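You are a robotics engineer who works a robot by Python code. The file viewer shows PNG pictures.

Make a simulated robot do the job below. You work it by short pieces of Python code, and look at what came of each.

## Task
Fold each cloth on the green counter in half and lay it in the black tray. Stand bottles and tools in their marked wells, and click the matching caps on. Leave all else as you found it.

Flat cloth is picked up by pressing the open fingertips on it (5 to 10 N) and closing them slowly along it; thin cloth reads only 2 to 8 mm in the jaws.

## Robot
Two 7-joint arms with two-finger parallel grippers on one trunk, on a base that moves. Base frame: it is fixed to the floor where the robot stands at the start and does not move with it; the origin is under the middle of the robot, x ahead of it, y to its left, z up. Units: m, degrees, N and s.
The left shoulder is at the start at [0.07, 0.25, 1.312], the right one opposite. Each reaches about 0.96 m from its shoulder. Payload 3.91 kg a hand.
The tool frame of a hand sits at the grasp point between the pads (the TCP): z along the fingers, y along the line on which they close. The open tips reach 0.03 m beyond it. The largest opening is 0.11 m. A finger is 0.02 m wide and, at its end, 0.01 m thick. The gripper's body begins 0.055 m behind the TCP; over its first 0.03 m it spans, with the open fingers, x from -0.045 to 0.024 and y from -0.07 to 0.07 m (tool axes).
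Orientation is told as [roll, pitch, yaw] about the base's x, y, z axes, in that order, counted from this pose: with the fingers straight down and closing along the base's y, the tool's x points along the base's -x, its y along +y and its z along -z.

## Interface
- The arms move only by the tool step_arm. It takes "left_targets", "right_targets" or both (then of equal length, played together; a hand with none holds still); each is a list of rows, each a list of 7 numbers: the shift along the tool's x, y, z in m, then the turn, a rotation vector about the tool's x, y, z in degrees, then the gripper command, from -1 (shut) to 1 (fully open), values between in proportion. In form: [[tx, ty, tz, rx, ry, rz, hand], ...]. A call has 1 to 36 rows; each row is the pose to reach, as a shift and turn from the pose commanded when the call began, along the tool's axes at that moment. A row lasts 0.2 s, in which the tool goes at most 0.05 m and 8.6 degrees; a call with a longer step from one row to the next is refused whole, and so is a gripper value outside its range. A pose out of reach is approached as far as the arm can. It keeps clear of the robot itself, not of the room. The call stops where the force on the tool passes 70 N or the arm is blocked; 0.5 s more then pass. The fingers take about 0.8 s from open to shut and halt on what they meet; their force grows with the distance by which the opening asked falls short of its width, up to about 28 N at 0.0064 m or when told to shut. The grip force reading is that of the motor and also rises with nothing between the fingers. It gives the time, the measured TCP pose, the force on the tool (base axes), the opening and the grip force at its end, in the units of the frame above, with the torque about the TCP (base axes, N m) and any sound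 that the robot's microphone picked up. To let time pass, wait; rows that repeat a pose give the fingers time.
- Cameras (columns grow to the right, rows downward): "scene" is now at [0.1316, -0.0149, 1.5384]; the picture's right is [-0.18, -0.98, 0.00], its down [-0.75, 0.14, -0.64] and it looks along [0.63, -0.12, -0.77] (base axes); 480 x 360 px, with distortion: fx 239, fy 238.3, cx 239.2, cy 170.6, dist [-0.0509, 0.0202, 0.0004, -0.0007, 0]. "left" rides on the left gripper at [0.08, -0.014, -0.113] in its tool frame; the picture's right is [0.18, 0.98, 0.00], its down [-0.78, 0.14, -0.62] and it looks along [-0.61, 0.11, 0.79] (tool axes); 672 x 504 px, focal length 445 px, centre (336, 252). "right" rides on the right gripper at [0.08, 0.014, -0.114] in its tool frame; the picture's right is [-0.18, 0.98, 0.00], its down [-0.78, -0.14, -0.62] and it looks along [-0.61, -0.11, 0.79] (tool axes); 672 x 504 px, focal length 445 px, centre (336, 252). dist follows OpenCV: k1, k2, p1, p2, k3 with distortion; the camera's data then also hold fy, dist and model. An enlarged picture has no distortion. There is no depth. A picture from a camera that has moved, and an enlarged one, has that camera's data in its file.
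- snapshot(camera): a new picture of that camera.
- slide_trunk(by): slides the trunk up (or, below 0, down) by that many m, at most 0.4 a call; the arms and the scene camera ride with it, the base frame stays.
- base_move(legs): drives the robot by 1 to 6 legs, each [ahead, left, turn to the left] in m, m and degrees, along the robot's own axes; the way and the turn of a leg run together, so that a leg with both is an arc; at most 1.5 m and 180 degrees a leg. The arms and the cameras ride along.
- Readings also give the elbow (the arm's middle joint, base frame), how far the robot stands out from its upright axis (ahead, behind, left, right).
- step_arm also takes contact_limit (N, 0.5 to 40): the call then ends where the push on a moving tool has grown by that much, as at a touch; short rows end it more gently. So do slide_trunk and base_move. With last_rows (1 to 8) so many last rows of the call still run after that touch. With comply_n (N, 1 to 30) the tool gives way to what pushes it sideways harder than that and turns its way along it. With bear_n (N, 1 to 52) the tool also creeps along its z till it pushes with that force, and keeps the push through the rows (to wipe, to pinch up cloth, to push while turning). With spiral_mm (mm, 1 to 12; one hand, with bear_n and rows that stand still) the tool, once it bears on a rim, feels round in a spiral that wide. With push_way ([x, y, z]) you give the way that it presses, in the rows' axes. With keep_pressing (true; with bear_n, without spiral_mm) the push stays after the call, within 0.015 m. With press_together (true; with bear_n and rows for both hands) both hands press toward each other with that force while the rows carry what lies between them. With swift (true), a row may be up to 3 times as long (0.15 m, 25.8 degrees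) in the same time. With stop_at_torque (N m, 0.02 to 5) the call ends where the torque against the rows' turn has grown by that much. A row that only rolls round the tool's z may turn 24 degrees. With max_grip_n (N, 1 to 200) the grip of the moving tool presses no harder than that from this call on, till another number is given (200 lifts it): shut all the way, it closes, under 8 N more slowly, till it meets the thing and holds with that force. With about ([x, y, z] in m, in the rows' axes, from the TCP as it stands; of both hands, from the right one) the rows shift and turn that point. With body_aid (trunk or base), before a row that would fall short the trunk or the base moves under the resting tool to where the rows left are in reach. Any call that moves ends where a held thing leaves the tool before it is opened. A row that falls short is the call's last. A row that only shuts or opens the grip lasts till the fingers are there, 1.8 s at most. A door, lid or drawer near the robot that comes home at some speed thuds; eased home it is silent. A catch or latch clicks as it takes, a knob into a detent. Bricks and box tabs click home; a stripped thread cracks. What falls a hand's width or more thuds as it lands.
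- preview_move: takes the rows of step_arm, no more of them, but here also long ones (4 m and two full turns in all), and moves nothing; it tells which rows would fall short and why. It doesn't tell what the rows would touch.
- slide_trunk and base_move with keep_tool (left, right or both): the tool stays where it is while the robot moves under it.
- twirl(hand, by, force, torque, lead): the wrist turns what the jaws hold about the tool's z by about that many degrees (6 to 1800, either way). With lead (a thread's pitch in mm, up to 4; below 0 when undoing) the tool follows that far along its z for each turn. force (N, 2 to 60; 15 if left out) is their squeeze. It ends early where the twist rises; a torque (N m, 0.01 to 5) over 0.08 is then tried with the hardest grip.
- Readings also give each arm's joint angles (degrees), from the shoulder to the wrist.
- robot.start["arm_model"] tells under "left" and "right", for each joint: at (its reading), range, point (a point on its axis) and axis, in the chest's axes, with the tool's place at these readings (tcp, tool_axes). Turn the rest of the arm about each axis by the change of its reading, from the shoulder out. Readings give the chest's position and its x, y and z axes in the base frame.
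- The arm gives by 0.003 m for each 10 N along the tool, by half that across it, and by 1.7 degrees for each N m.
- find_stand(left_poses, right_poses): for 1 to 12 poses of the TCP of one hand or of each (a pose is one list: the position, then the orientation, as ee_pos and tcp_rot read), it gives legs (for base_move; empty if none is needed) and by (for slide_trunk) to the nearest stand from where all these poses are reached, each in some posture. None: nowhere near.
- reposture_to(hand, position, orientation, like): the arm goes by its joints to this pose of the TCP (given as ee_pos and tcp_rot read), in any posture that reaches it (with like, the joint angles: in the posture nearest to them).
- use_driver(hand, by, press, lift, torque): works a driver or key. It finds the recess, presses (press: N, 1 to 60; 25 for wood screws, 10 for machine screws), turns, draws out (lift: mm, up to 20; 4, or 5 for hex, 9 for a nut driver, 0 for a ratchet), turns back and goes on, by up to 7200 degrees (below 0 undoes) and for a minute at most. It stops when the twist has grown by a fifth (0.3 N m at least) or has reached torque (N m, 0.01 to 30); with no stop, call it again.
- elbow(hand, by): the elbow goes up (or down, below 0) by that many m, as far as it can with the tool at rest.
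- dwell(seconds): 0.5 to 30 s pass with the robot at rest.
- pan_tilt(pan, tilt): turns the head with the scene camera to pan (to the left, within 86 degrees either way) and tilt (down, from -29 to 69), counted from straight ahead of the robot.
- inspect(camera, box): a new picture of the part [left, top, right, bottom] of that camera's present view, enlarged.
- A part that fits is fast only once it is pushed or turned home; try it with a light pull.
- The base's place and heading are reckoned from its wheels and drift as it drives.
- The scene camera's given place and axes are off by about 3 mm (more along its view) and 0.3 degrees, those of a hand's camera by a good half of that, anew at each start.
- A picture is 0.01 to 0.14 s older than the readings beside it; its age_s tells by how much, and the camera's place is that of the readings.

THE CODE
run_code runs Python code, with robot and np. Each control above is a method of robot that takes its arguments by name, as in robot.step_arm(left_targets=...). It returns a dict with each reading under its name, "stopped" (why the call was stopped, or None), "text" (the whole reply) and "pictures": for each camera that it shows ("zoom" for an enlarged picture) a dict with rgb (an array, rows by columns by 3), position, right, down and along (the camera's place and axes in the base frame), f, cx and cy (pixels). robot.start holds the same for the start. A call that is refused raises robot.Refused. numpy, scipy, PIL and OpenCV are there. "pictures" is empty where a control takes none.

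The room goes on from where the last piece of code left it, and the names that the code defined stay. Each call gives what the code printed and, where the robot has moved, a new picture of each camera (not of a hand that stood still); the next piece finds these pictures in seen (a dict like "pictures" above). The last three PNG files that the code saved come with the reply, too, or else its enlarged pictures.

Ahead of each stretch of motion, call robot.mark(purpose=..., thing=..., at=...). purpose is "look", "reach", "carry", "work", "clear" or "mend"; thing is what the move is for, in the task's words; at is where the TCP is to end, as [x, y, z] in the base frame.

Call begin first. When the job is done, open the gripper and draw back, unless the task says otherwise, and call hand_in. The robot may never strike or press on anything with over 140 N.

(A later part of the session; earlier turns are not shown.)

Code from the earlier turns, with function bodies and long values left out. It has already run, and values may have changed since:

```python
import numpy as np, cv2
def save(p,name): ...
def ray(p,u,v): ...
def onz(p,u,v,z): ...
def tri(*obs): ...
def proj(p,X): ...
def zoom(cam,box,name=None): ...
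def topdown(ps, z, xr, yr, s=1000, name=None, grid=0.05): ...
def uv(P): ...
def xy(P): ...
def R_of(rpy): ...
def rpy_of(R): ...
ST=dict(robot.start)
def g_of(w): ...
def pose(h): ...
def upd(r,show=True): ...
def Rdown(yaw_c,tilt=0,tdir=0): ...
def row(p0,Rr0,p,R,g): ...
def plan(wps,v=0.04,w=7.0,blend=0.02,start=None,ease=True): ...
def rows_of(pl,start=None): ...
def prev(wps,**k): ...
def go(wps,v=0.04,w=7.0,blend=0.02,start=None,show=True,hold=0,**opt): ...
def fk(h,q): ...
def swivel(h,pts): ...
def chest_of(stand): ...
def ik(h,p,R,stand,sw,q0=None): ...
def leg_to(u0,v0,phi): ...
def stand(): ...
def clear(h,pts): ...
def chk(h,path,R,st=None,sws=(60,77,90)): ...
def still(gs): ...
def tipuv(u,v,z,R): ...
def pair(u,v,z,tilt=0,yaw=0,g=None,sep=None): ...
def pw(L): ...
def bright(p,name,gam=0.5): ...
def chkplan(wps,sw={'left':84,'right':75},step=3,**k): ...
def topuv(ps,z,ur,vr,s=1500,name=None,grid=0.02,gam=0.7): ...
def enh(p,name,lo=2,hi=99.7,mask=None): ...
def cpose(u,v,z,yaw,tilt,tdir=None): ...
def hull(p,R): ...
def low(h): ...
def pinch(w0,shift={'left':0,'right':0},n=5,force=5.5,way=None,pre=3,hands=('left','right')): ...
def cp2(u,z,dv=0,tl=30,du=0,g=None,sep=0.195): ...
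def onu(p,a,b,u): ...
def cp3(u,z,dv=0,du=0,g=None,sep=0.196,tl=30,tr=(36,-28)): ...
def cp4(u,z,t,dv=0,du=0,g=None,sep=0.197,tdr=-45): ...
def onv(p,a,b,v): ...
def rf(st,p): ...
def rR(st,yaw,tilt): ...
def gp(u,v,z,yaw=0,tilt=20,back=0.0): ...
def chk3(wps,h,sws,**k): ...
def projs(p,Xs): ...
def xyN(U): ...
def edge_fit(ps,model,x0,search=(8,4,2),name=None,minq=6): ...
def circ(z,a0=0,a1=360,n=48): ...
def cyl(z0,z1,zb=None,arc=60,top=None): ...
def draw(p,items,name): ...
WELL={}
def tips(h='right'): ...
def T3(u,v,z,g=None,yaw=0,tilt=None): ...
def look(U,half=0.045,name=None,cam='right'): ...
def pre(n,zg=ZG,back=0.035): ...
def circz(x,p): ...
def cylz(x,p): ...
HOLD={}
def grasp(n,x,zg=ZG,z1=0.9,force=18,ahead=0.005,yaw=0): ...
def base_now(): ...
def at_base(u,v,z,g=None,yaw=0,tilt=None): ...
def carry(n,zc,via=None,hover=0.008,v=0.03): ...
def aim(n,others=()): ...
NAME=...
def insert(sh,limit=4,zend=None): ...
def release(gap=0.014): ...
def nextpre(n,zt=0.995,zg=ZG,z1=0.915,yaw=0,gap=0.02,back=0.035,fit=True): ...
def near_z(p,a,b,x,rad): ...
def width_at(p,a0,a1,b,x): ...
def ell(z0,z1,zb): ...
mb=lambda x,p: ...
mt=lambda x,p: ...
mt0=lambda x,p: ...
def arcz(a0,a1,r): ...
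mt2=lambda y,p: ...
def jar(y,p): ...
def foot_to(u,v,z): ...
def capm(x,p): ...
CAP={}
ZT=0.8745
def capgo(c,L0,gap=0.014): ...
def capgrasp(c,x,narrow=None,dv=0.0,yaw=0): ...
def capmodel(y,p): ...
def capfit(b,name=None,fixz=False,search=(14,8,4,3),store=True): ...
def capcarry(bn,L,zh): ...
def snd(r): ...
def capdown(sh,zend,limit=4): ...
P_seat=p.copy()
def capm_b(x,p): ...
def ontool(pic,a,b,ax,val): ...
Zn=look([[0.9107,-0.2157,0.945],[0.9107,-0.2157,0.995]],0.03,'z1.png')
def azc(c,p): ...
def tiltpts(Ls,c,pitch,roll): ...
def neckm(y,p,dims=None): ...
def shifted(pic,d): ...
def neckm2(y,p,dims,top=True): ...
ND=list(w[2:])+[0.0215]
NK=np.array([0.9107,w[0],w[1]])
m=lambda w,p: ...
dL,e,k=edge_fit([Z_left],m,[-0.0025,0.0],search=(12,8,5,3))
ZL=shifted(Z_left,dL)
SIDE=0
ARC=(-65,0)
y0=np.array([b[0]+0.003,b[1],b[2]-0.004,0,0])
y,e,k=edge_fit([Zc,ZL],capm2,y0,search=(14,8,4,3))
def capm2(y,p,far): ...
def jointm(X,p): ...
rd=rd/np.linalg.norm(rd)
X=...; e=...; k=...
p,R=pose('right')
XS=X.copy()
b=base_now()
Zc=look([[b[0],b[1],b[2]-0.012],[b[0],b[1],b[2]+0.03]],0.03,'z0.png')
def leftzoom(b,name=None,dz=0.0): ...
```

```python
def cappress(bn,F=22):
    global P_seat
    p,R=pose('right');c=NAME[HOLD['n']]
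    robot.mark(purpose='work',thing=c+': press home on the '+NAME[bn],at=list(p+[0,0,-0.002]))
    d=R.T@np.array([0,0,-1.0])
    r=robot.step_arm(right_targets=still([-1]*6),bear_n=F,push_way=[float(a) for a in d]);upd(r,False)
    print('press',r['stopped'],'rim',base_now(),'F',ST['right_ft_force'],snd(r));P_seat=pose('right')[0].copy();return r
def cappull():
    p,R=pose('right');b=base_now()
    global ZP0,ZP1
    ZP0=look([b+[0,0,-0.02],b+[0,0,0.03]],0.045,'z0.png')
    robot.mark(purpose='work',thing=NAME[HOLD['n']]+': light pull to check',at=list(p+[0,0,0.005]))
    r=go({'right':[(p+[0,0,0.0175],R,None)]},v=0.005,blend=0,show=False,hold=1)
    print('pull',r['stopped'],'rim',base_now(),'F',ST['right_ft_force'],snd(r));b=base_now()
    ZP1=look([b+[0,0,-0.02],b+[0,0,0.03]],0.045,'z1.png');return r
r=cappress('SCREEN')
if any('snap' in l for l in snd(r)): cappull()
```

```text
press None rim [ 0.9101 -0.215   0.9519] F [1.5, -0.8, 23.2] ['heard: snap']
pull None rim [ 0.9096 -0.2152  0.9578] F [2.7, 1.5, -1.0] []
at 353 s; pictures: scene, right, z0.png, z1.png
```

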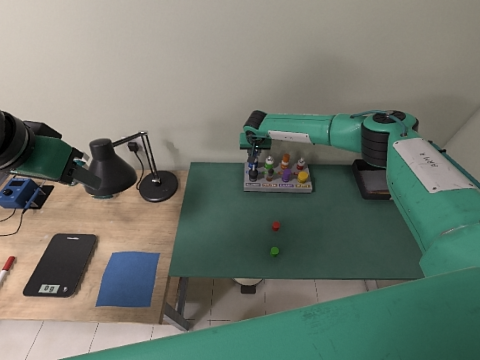

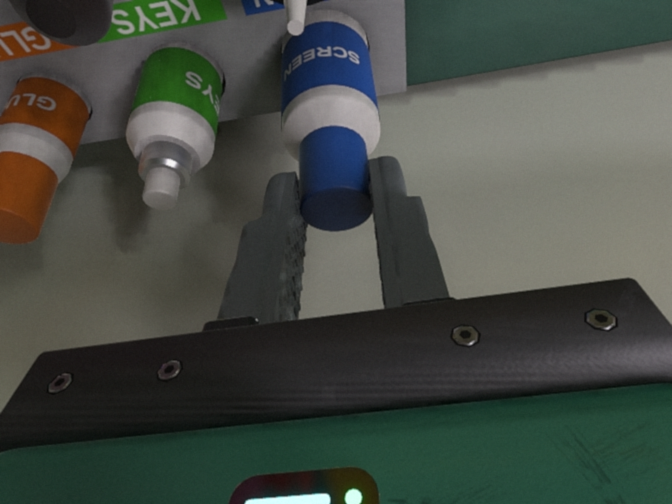

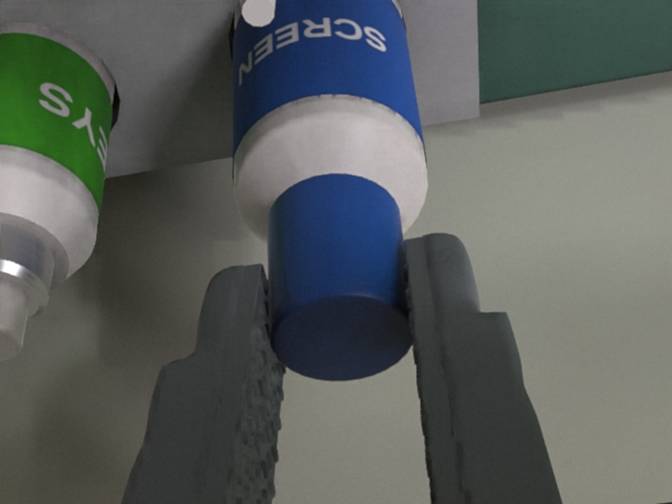

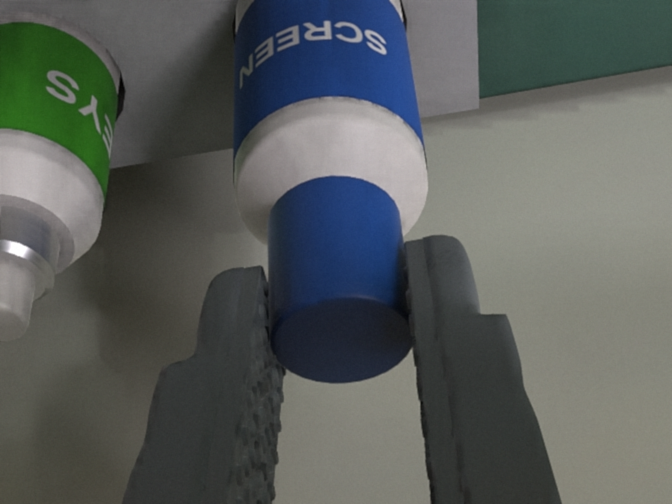

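```python
def capset(bn):
    p,R=pose('right')
    robot.mark(purpose='carry',thing=NAME[bn]+': back down in its well',at=list(P_seat))
    r=go({'right':[(np.array([p[0],p[1],P_seat[2]-0.0003]),R,None)]},v=0.003,blend=0,show=False,hold=1)
    print('set',r['stopped'],base_now(),ST['right_ft_force'],snd(r))
    r=release(0.012);print('open',r['stopped'],ST['right_width'],ST['right_ft_force'],snd(r))
capset('SCREEN')
pic=robot.snapshot(camera='scene')['pictures']['scene']
Zs=zoom('scene',[245,212,305,262],'z0.png')
pic=robot.snapshot(camera='left')['pictures']['left'];print(projs(pic,xyN(np.array([[0.645,-0.295,0.877],[0.552,-0.28,0.877]]))))
for c,(u,v) in {'red':(0.645,-0.295),'green':(0.552,-0.28)}.items():
    x,e,k=edge_fit([Zs],lambda w,p:capm(np.r_[w,0.0129,0.8915],p),[u,v],search=(20,10,5,3));print(c,x,e,k);globals()['xs_'+c]=np.r_[x,0.0129,0.8915]
draw(Zs,[(capm,xs_red),(capm,xs_green)],'z0.png')
```

```text
set None [ 0.9093 -0.2156  0.9524] [2.4, 1.6, -0.6] []
open None 0.0374 [1.6, 0.9, 0.2] []
[[  23.8132  -33.7721]
 [ -12.8955 -128.7815]]
red [ 0.6359 -0.2877] 0.2513008971126989 76
green [ 0.5524 -0.2798] 0.551698165874926 45
at 355 s; pictures: scene, right, z0.png
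```

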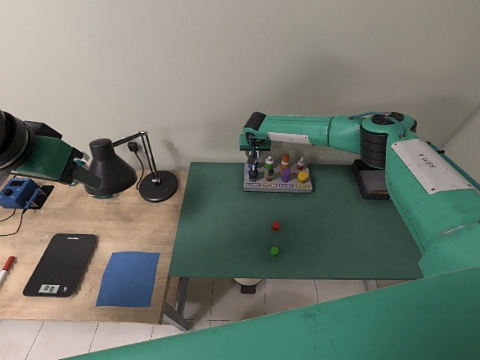

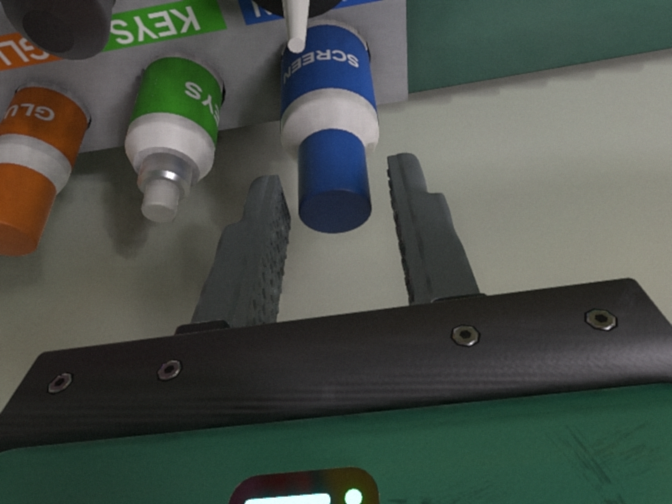

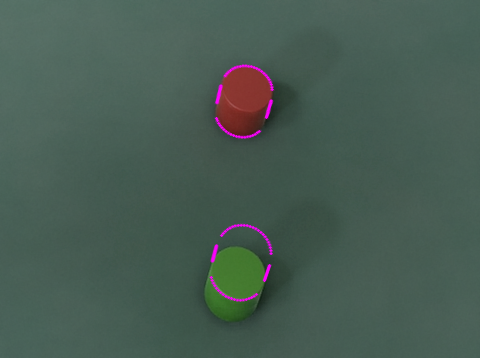

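```python
c=uv(onz(Zs,237,272,0.8915))
x,e,k=edge_fit([Zs],capm,[c[0],c[1],0.0129,0.8915],search=(8,5,3));print('green',x,e,k);xs_green=x
x,e,k=edge_fit([Zs],capm,xs_red,search=(8,5,3));print('red',x,e,k);xs_red=x
CAP['red']=np.array([xs_red[0]+0.007,xs_red[1]-0.005,0.0129,0.8915]);CAP['green']=np.array([xs_green[0]+0.007,xs_green[1]-0.005,0.0129,0.8915])
u,v,rr,_=CAP['red'];print(tips())
L0=[T3(0.903,-0.2157,1.003),T3(0.86,-0.235,1.016),T3(0.78,-0.265,1.005),T3(0.655,v,0.95)]
prev({'right':L0+[T3(u+0.003,v,ZT)]},v=0.03)
x=capgo('red',L0,gap=0.018)
```

```text
green [ 0.5419 -0.2761  0.0128  0.8915] 0.23606712341422675 76
red [ 0.636  -0.2878  0.0128  0.8911] 0.23550988430530753 76
[ 0.9116 -0.2157  0.9658]
16 rows: every row is in reach
reach None [ 0.6341 -0.294   0.9055] 0.0433 []
red [ 0.645  -0.2938  0.0129  0.8914] 0.26 76 moved [ 0.002  -0.001   0.     -0.0001]
at 359 s; pictures: scene, right, z0.png
```

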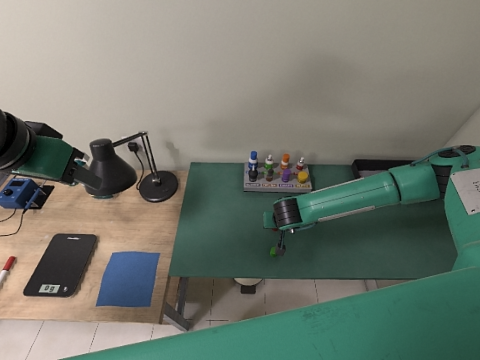

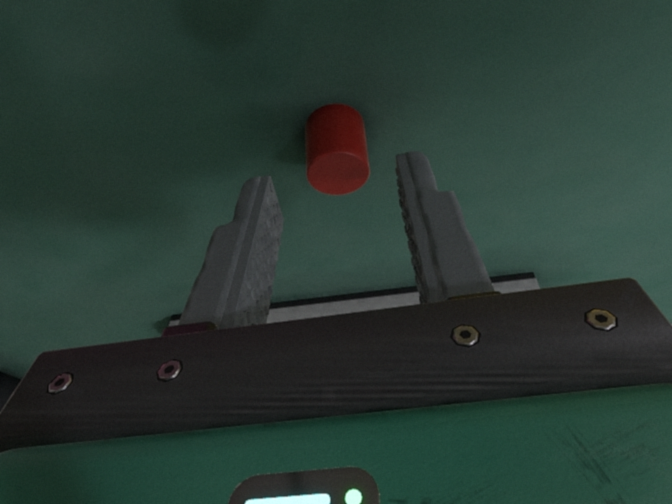

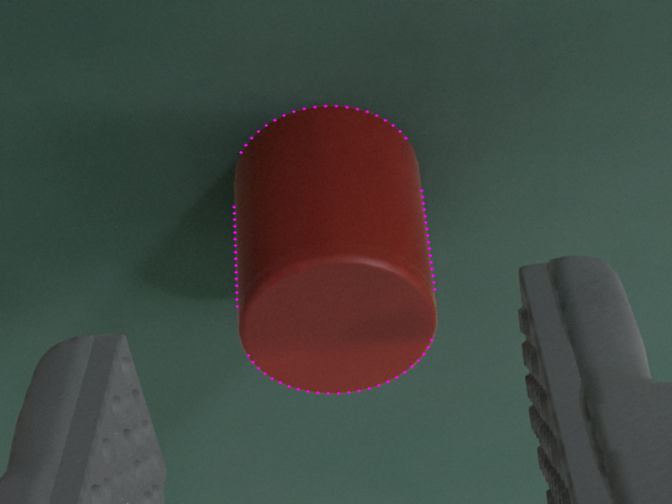

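```python
y=capgrasp('red',x)
assert 0.022<ST['right_width']<0.027
b=base_now()
L=[at_base(b[0]+0.002,b[1],0.895),at_base(0.70,-0.33,0.945),at_base(0.80,-0.392,0.974),at_base(0.875,-0.4115,0.980)]
r=capcarry('PORTS',L,0.975)
b=base_now();w=WELL['PORTS']
Zc=look([[b[0],b[1],b[2]-0.004],[b[0],b[1],b[2]+0.036]],0.026,'z0.png');Zc['tag']='c'
Zn=look([[w[0],w[1],0.93],[w[0],w[1],0.975]],0.03,'z1.png');Zn['tag']='n'
Zl=leftzoom(b,'z2.png',-0.005)
```

```text
grip None 0.0244 27.9 [1.1, 1.0, -0.2] [ 0.6476 -0.2939  0.8746] [0.0, -20.0, 11.8]
cap rim [ 0.6449 -0.2937  0.863 ] pitch -1.43 0.25 80
carry None 0.0244 27.9 [1.6, 0.9, 0.1] rim [ 0.9067 -0.4125  0.9745] [0.0, -20.0, 11.8]
at 364 s; pictures: scene, right, z0.png, z1.png, z2.png
```

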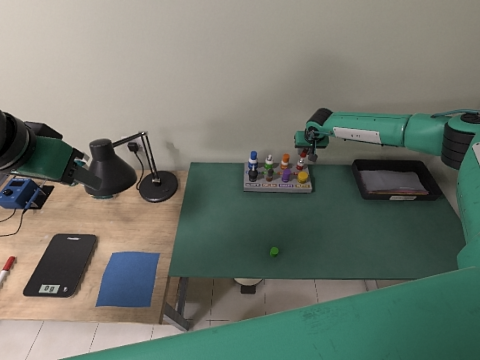

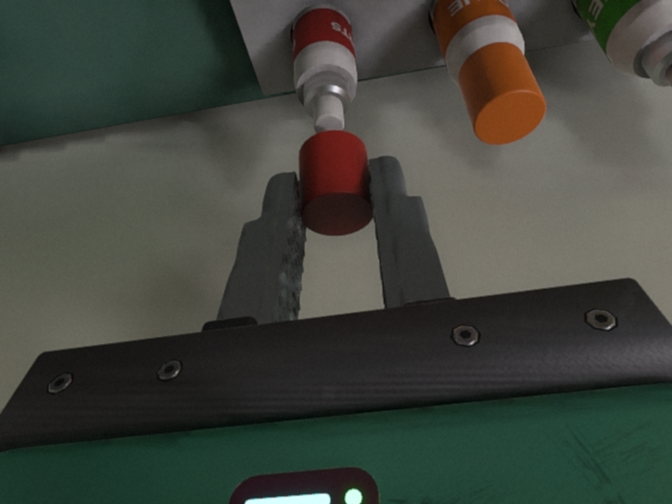

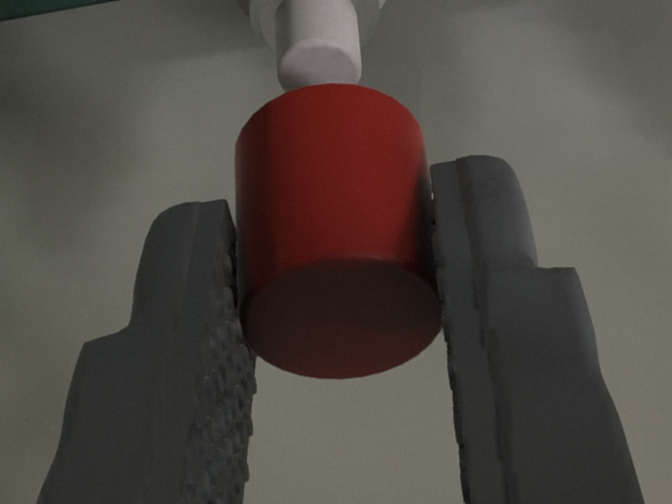

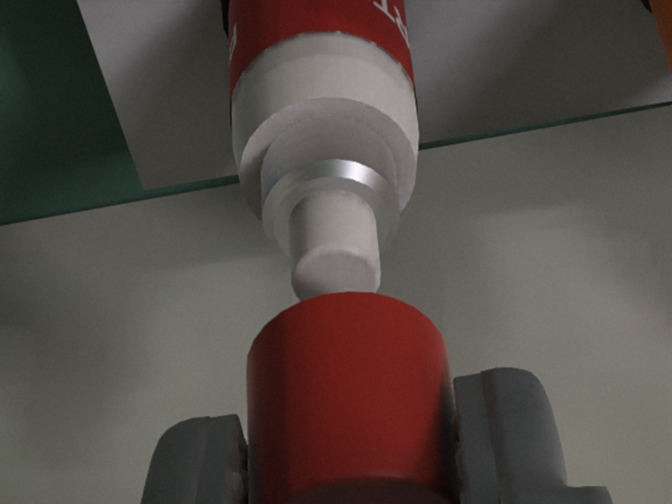

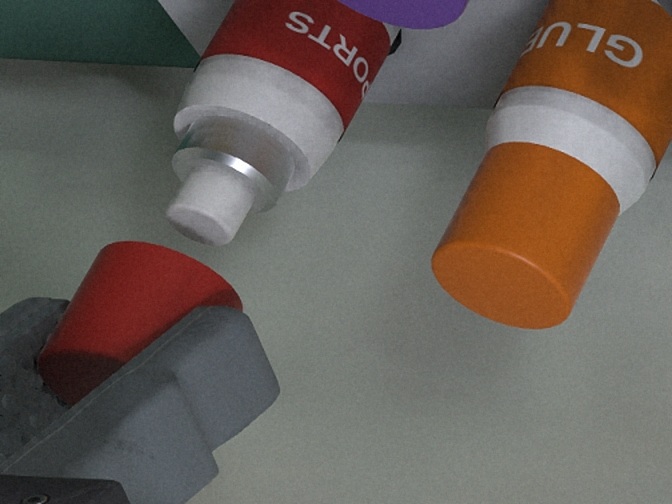

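```python
def joint(bn,zs0,Zc,Zn,Zl,arc=(-65,-30)):
    global ARC
    ARC=arc;b=base_now();w=WELL[bn];D=list(XS[8:12])+[0.0215]
    nk,e,k=edge_fit([Zn],lambda q,p:neckm([w[0],q[0],q[1]],p,D)[:-1],[w[1],zs0],search=(12,8,5,3));nk=np.array([w[0],nk[0],nk[1]]);print('neck (u from well)',nk,round(e,2),k)
    n2,e,k=edge_fit([Zn],lambda q,p:neckm(q,p,D)[:-1],nk,search=(4,3));print('neck by size',n2,round(e,2),k)
    cp,e,k=edge_fit([Zc],lambda q,p:capm2(np.r_[q,0,0],p,False),b,search=(12,8,4,3));print('cap level',cp,round(e,2),k,'vs',cp-b)
    rt,dn=uv(np.array(Zl['right'])),uv(np.array(Zl['down']))
    dl,e,k=edge_fit([Zl],lambda q,p:neckm(n2-q[0]*rt-q[1]*dn,p,D),XS[12:14],search=(12,8,5,3));print('dL',dl,round(e,2),k)
    X0=np.r_[cp,0,0,n2,XS[8:12],dl]
    X,e,k=edge_fit([Zc,Zn,Zl],jointm,X0,search=(8,5,3,3))
    print('cap',X[:3],np.degrees(X[3:5]*20),'neck',X[5:8],'dims',X[8:12],'dL',X[12:],round(e,2),k,'\nrel',X[:3]-X[5:8],'vs base_now',X[:3]-b)
    draw(Zc,[(jointm,X)],'z0.png');draw(Zn,[(jointm,X)],'z1.png');draw(Zl,[(jointm,X)],'z2.png');return X
zs0=near_z(Zn,330,98,WELL['PORTS'],0.0125);print(zs0)
X=joint('PORTS',zs0,Zc,Zn,Zl)
```

```text
0.9378930397834634
neck (u from well) [ 0.9064 -0.413   0.9375] 0.51 106
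neck by size [ 0.906  -0.4129  0.9379] 0.47 106
cap level [ 0.9076 -0.4126  0.974 ] 0.25 86 vs [ 0.0009 -0.0001 -0.0005]
dL [-0.0042 -0.0018] 0.52 120
cap [ 0.9076 -0.4126  0.9741] [-0.0882  0.0434] neck [ 0.9064 -0.4129  0.9375] dims [0.0125 0.0095 0.0089 0.006 ] dL [-0.0038 -0.0019] 0.27 354 
rel [0.0012 0.0003 0.0366] vs base_now [ 0.0009 -0.0001 -0.0004]
at 364 s; pictures: z0.png, z1.png, z2.png
```

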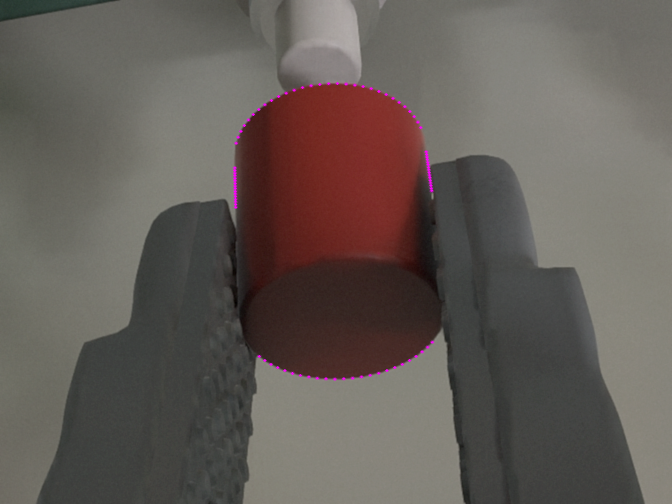

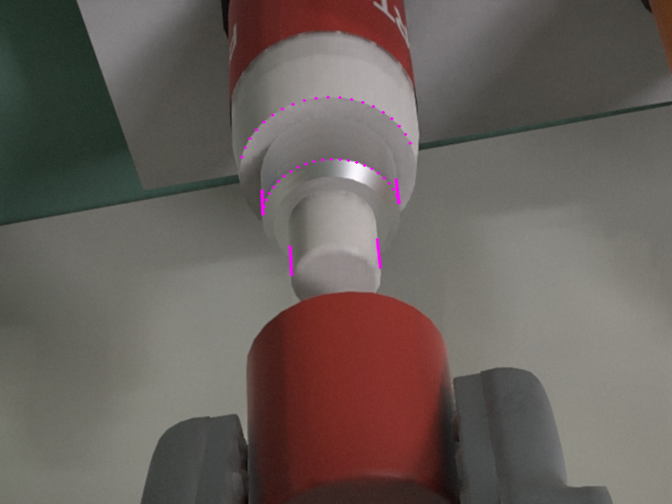

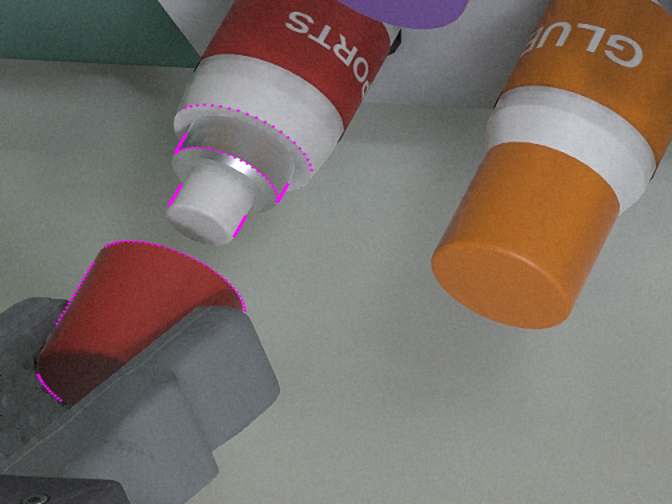

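```python
p,R=pose('right');HOLD['off']=R.T@(xy(X[:3])-p)
r=capdown([-0.0012,-0.0003],X[7]-0.0025,limit=4)
b=base_now();print('above shoulder',b[2]-X[7],'off axis',b[:2]-X[5:7])
Zc=look([[b[0],b[1],b[2]-0.012],[b[0],b[1],b[2]+0.03]],0.03,'z2.png')
if b[2]-X[7]<0.003 and np.linalg.norm(b[:2]-X[5:7])<0.0012:
    r=cappress('PORTS')
    if any('snap' in l for l in snd(r)): cappull()
```

```text
down stopped in row 12 (right hand): the force on the tool changed by as much as was asked; the commanded pose now lies on the row's line, as far along as the tool got rim [ 0.9073 -0.4121  0.9383] F [1.4, 0.9, 1.2] T [-0.16, 0.16, -0.04] w 0.0244 []
above shoulder 0.0007640112746929439 off axis [0.0009 0.0008]
at 368 s; pictures: scene, right, z2.png
```

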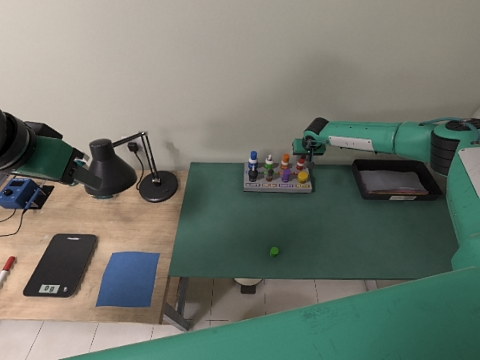

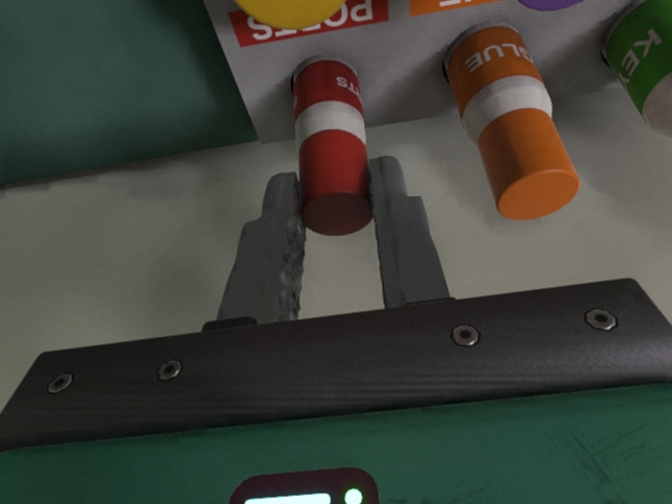

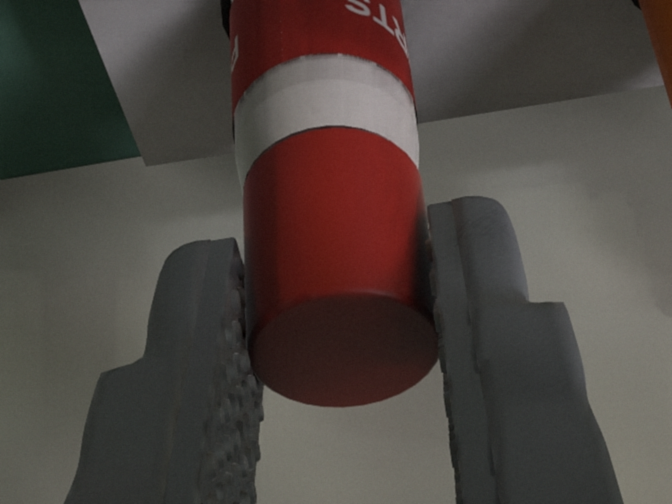

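```python
r=cappress('PORTS')
if any('snap' in l for l in snd(r)): cappull()
```

```text
press None rim [ 0.9079 -0.4121  0.9368] F [0.8, -1.7, 21.5] ['heard: snap']
pull None rim [ 0.9074 -0.4129  0.9418] F [3.7, 0.7, -0.6] []
at 370 s; pictures: scene, right, z0.png, z1.png
```

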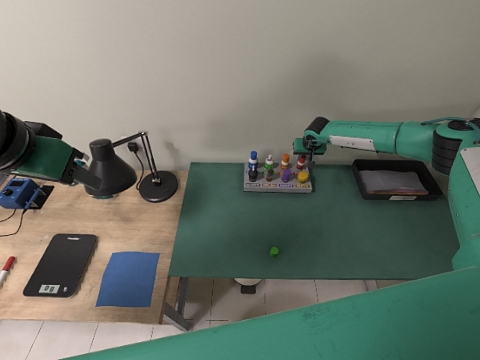

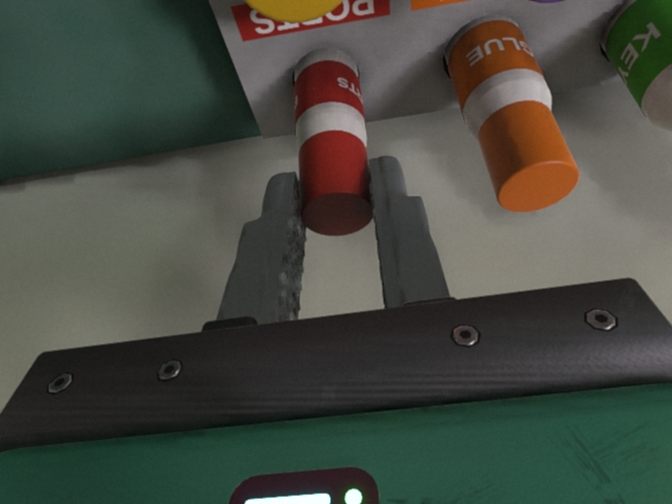

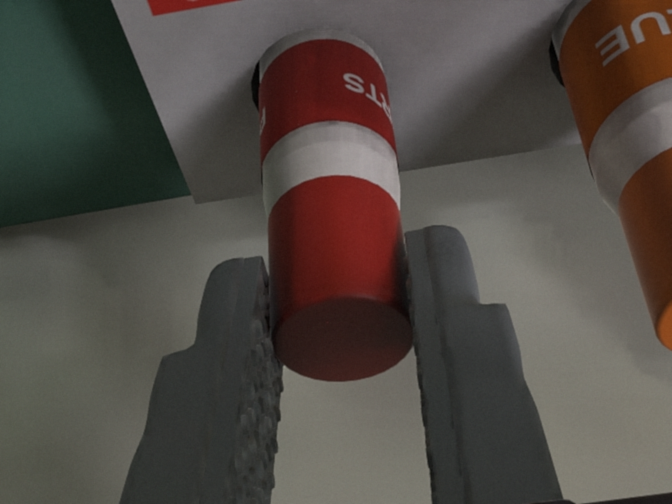

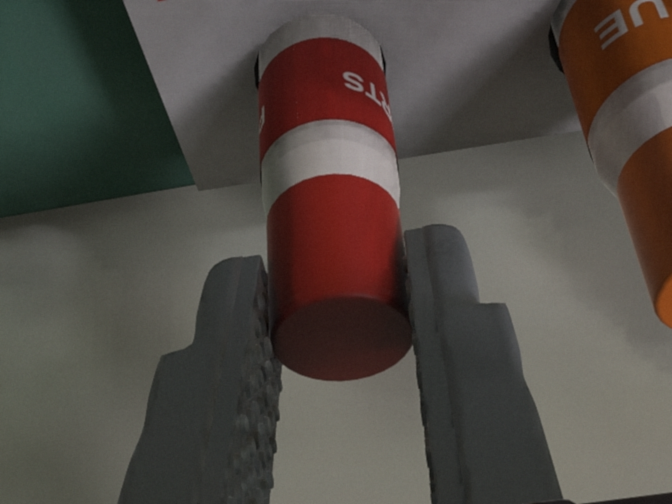

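```python
capset('PORTS')
CAP['green']=np.array([xs_green[0]+0.009,xs_green[1]-0.006,0.0129,0.8915])
u,v,rr,_=CAP['green'];print(tips(),ST['right_joint angles'])
L0=[T3(0.899,-0.4125,0.985),T3(0.85,-0.408,0.992),T3(0.76,-0.37,0.98),T3(0.56,v-0.003,0.945)]
prev({'right':L0+[T3(u+0.003,v,ZT)]},v=0.03)
```

```text
set None [ 0.9073 -0.4129  0.9375] [3.1, 0.3, 0.8] []
open None 0.0375 [1.4, 0.8, 0.4] []
[ 0.9084 -0.413   0.9493] [74.5, 42.8, -107.2, 68.2, -108.9, 45.4, -129.7]
19 rows: every row is in reach
at 371 s; pictures: scene, right
```

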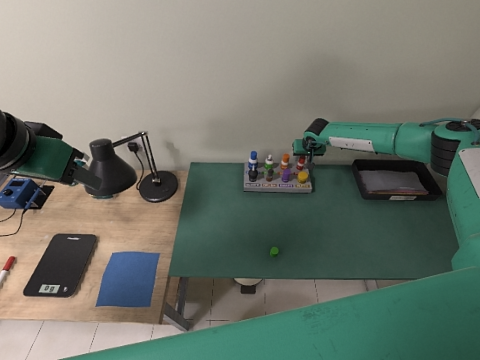

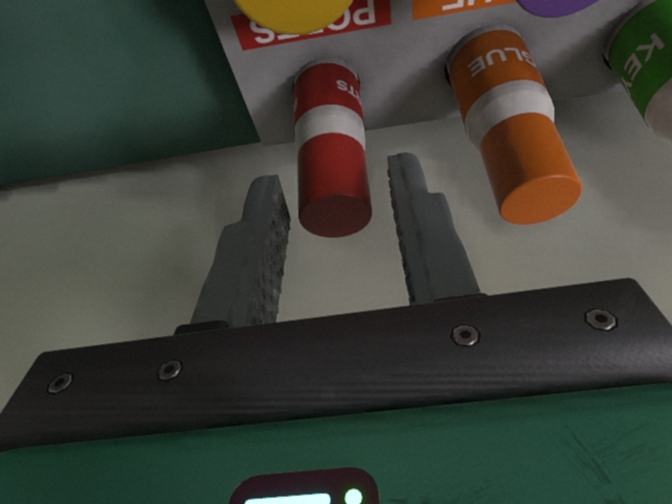

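```python
x=capgo('green',L0,gap=0.018);print(ST['right_joint angles'],ST['right_tcp_rot'],uv(ST['right_elbow']))
```

```text
reach None [ 0.5421 -0.2813  0.9058] 0.0435 []
green [ 0.5478 -0.2807  0.0127  0.8911] 0.25 76 moved [-0.0031  0.0014 -0.0002 -0.0004]
[59.6, 43.4, -114.3, 120.9, -156.0, 73.0, -68.9] [0.3, -19.8, 11.7] [ 0.5322 -0.6117  1.2711]
at 375 s; pictures: scene, right, z0.png
```

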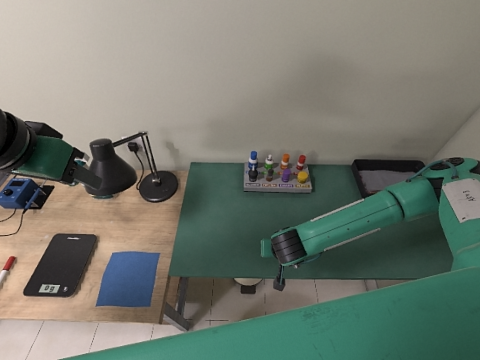

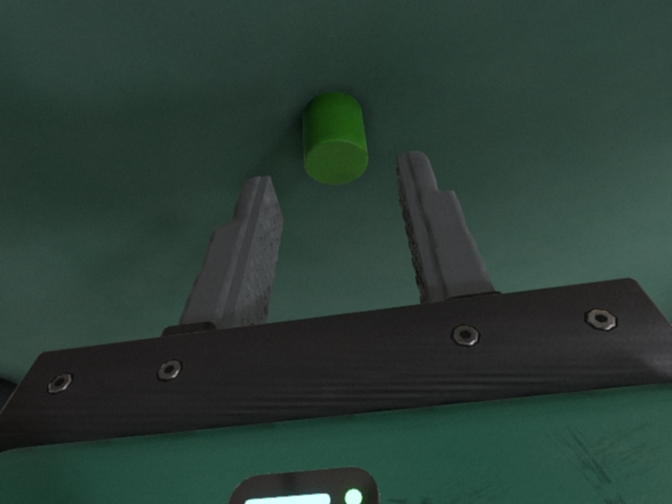

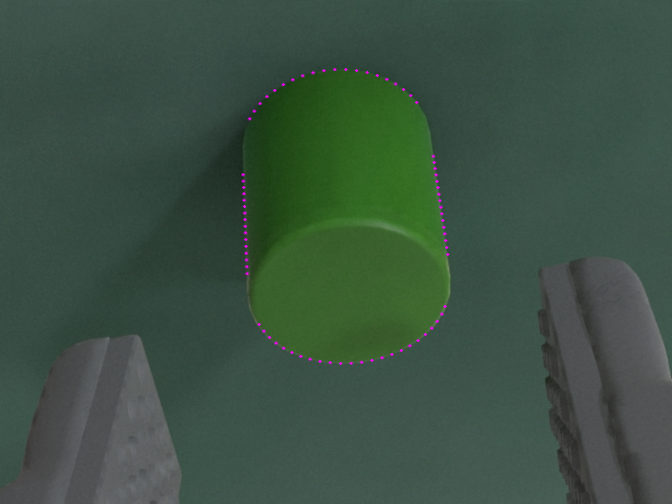

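```python
xg=np.array([x[0]+0.0013,x[1],0.01288,0.8915])
y=capgrasp('green',xg)
assert 0.022<ST['right_width']<0.027
b=base_now()
L=[at_base(b[0]+0.003,b[1],0.895),at_base(0.64,-0.281,0.945),at_base(0.78,-0.281,0.985),at_base(0.875,-0.2811,0.992)]
r=capcarry('KEYS',L,0.986)
b=base_now();w=WELL['KEYS']
Zc=look([[b[0],b[1],b[2]-0.004],[b[0],b[1],b[2]+0.036]],0.026,'z0.png');Zc['tag']='c'
Zn=look([[w[0],w[1],0.94],[w[0],w[1],0.985]],0.03,'z1.png');Zn['tag']='n'
Zl=leftzoom(b,'z2.png',-0.005)
```

```text
grip None 0.024 27.8 [1.6, 0.9, 0.3] [ 0.5519 -0.2807  0.8743] [-0.2, -20.1, 11.9]
cap rim [ 0.5505 -0.2806  0.863 ] pitch -2.53 0.49 79
carry None 0.024 28.0 [1.5, 0.9, 0.0] rim [ 0.9102 -0.2811  0.986 ] [-0.2, -20.1, 11.8]
at 381 s; pictures: scene, right, z0.png, z1.png, z2.png
```

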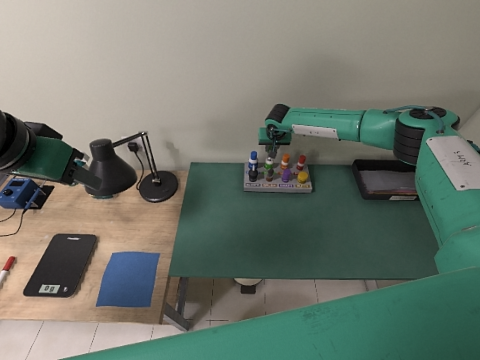

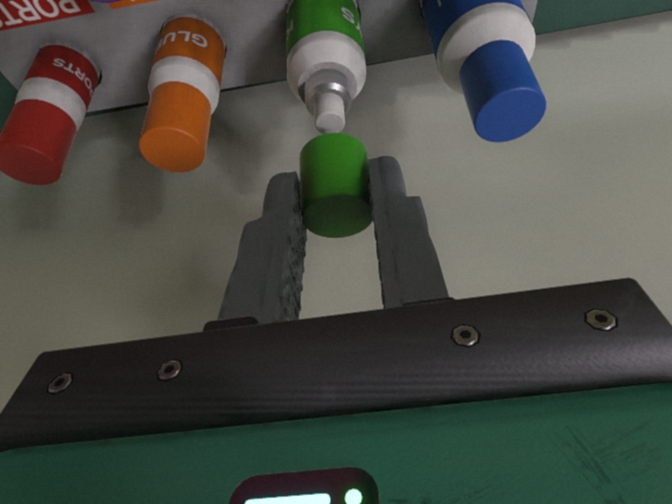

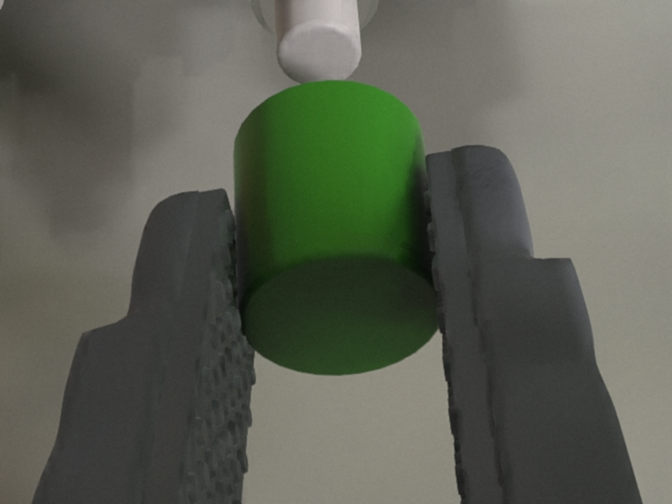

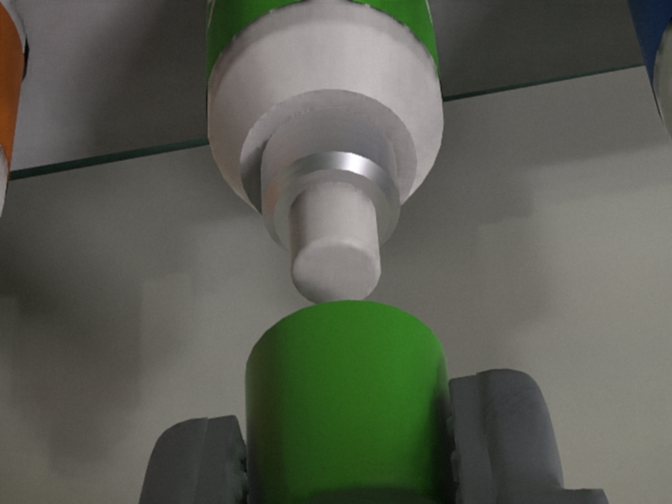

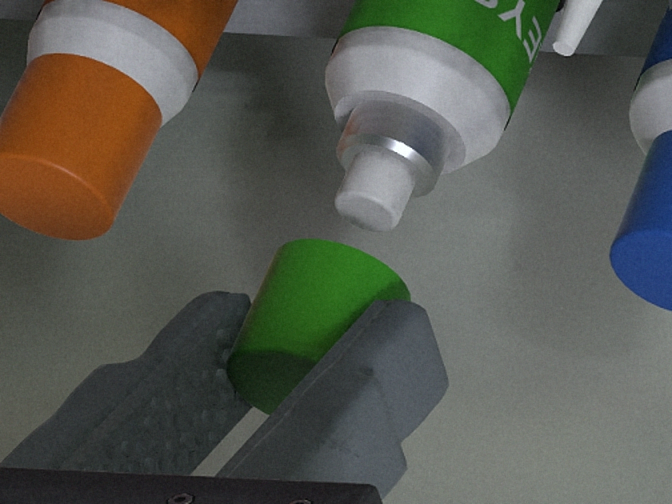

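```python
zs0=near_z(Zn,328,90,WELL['KEYS'],0.0125);print(zs0)
X=joint('KEYS',zs0,Zc,Zn,Zl,arc=(-65,-15))
```

```text
0.9463141015408956
neck (u from well) [ 0.9093 -0.2814  0.9459] 0.7 104
neck by size [ 0.9082 -0.2813  0.9475] 0.38 104
cap level [ 0.9109 -0.2813  0.9851] 0.24 86 vs [ 0.0007 -0.0002 -0.0009]
dL [-0.0026 -0.001 ] 0.25 123
cap [ 0.9109 -0.2814  0.9851] [-0.4451 -0.2513] neck [ 0.9085 -0.2813  0.9472] dims [0.0125 0.0095 0.009  0.006 ] dL [-0.0024 -0.0011] 0.26 354 
rel [ 0.0025 -0.0001  0.0379] vs base_now [ 0.0008 -0.0003 -0.0009]
at 381 s; pictures: z0.png, z1.png, z2.png
```

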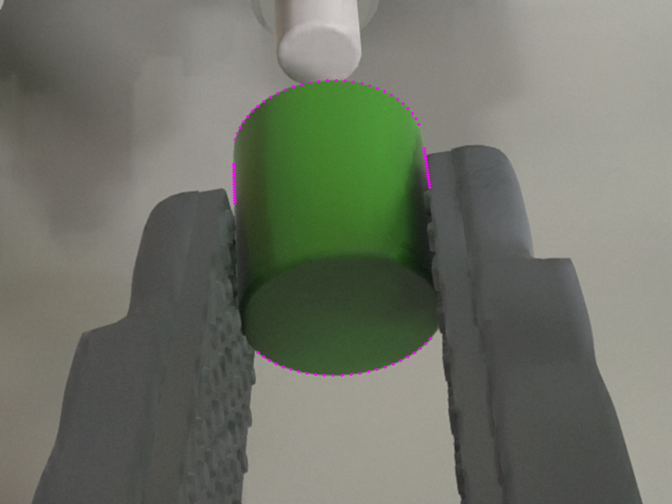

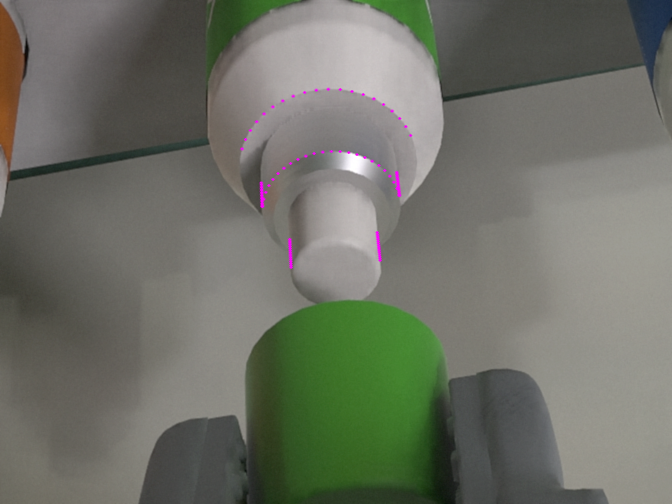

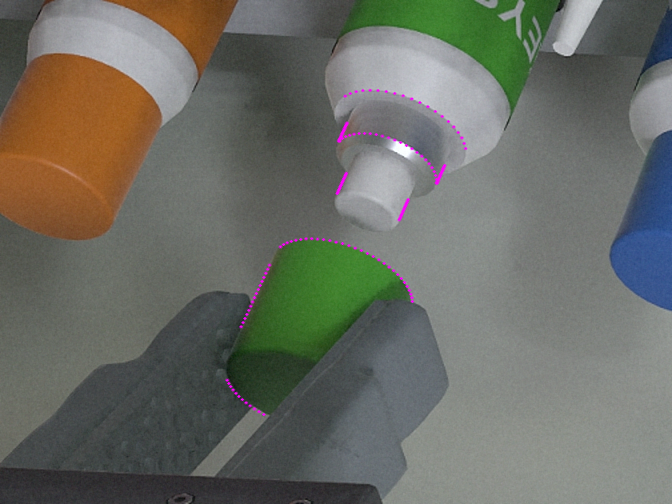

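```python
p,R=pose('right');HOLD['off']=R.T@(xy(X[:3])-p)
r=capdown([-0.0024,0.0],X[7]-0.0025,limit=4)
b=base_now();print('above shoulder',b[2]-X[7],'off axis',b[:2]-X[5:7])
Zc=look([[b[0],b[1],b[2]-0.012],[b[0],b[1],b[2]+0.03]],0.03,'z2.png')
if b[2]-X[7]<0.003 and np.linalg.norm(b[:2]-X[5:7])<0.0016:
    r=cappress('KEYS')
    if any('snap' in l for l in snd(r)): cappull()
```

```text
down stopped in row 13 (right hand): the force on the tool changed by as much as was asked; the commanded pose now lies on the row's line, as far along as the tool got rim [ 0.9084 -0.2813  0.9483] F [1.4, 0.7, 1.0] T [-0.12, 0.14, -0.03] w 0.024 []
above shoulder 0.0011220306964335736 off axis [-0.0001 -0.    ]
press None rim [ 0.9093 -0.2814  0.9468] F [1.3, -1.0, 22.1] ['heard: snap']
pull None rim [ 0.9091 -0.2814  0.9521] F [3.8, 1.0, -0.1] []
at 387 s; pictures: scene, right, z2.png, z0.png, z1.png
```

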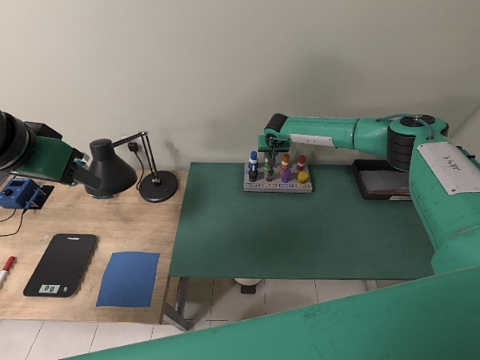

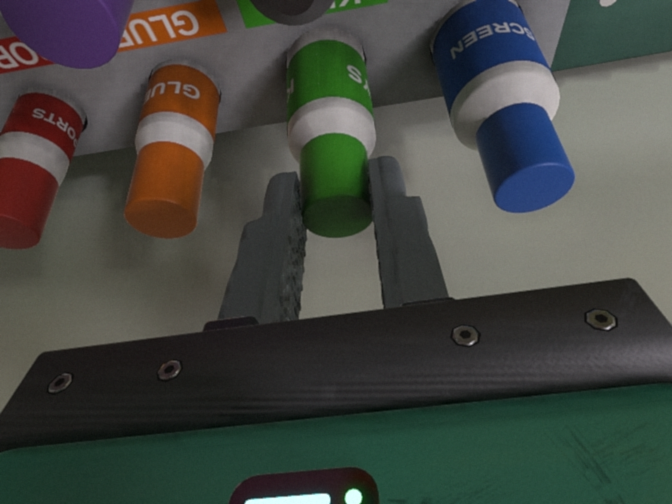

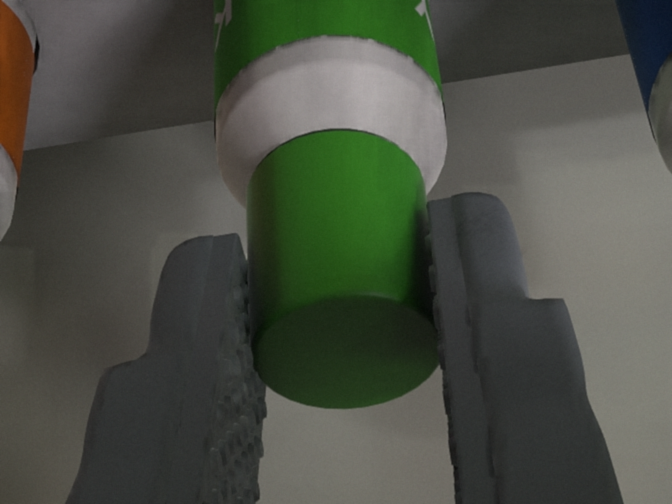

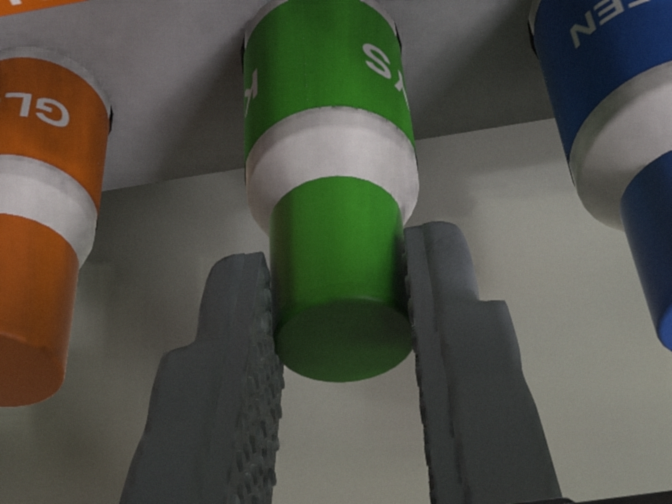

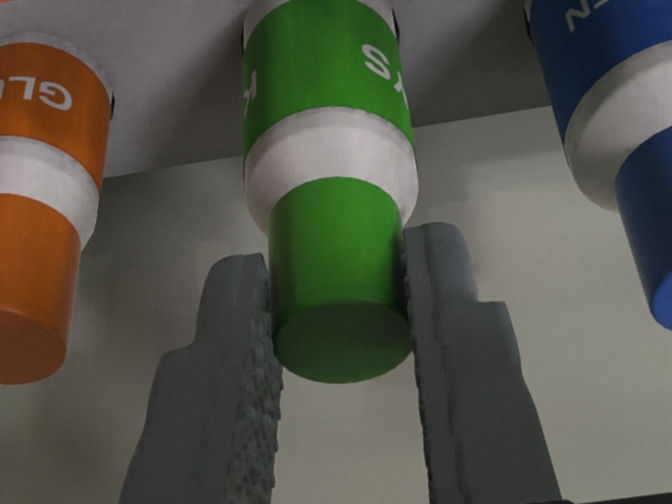

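```python
capset('KEYS')
L=[T3(0.900,-0.2814,1.0),T3(0.85,-0.30,1.04,g=0.2),T3(0.62,-0.52,1.08,g=1.0)]
rp=prev({'right':L},v=0.035)
if 'every row is in reach' in rp['text']:
    robot.mark(purpose='clear',thing='KEYS bottle',at=list(L[-1][0]))
    r=go({'right':L},v=[0.025,0.035,0.04],blend=0.015,hold=1)
    Zs=zoom('scene',[232,140,328,212],'z0.png')
    Zt=zoom('scene',[340,140,460,230],'z1.png')
```

```text
set None [ 0.9089 -0.2815  0.9471] [3.5, 1.1, 0.4] []
open None 0.0379 [1.3, 0.5, 0.1] []
15 rows: every row is in reach
t 392.6 stopped: None
  left p [0.4442 0.2038 1.3601] uv [0.4765 0.1087] rot [0.3, -20.1, 3.4] F [-0.1, -0.2, -0.7] w 0.0488 gf 0.1 elb_uv [0.2955 0.4419 1.4011] q [80.1, 55.0, -55.6, 139.5, 87.9, -102.1, 60.2]
  right p [ 0.7039 -0.3836  1.1082] uv [ 0.6106 -0.5194] rot [0.4, -19.7, 11.4] F [1.4, 1.0, -0.2] w 0.1093 gf 0.2 elb_uv [ 0.3325 -0.7948  1.4211] q [79.9, 89.0, -106.6, 129.7, -126.7, 59.6, -115.9]
   ["right joints allow a turn about the tool's z of: [280.0, -50.0]", 'stops so far: 1']
at 393 s; pictures: scene, right, z0.png, z1.png
```

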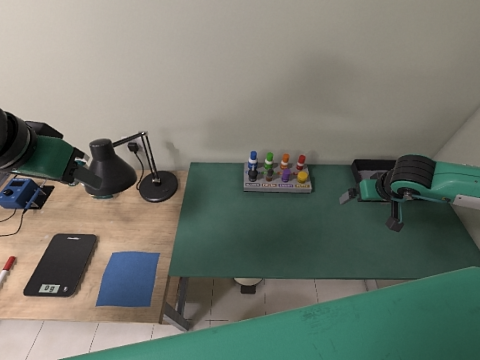

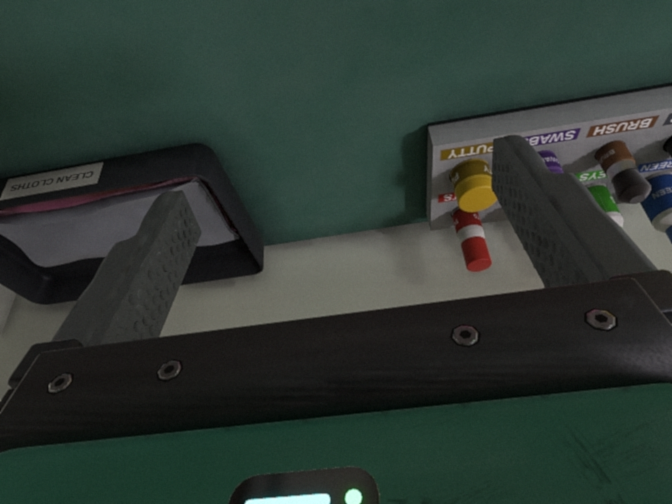

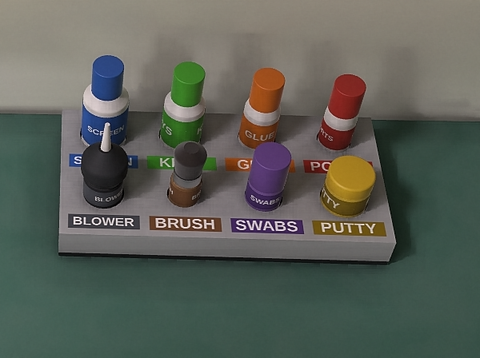

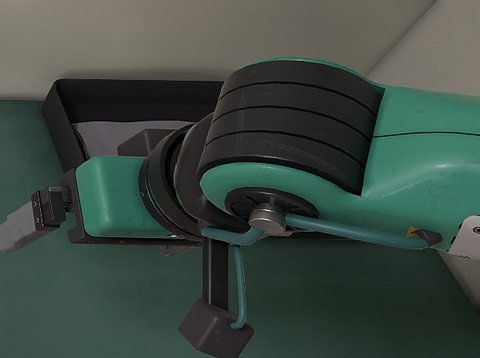

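```python
Zt=zoom('right',[0,120,280,330]);bright(Zt,'z0.png',0.55)
Zk=zoom('scene',[160,100,479,339]);bright(Zk,'z1.png',0.8)
Zl=zoom('left',[0,0,280,210]);bright(Zl,'z2.png',0.8)
```

```text
at 393 s; pictures: z0.png, z1.png, z2.png
```

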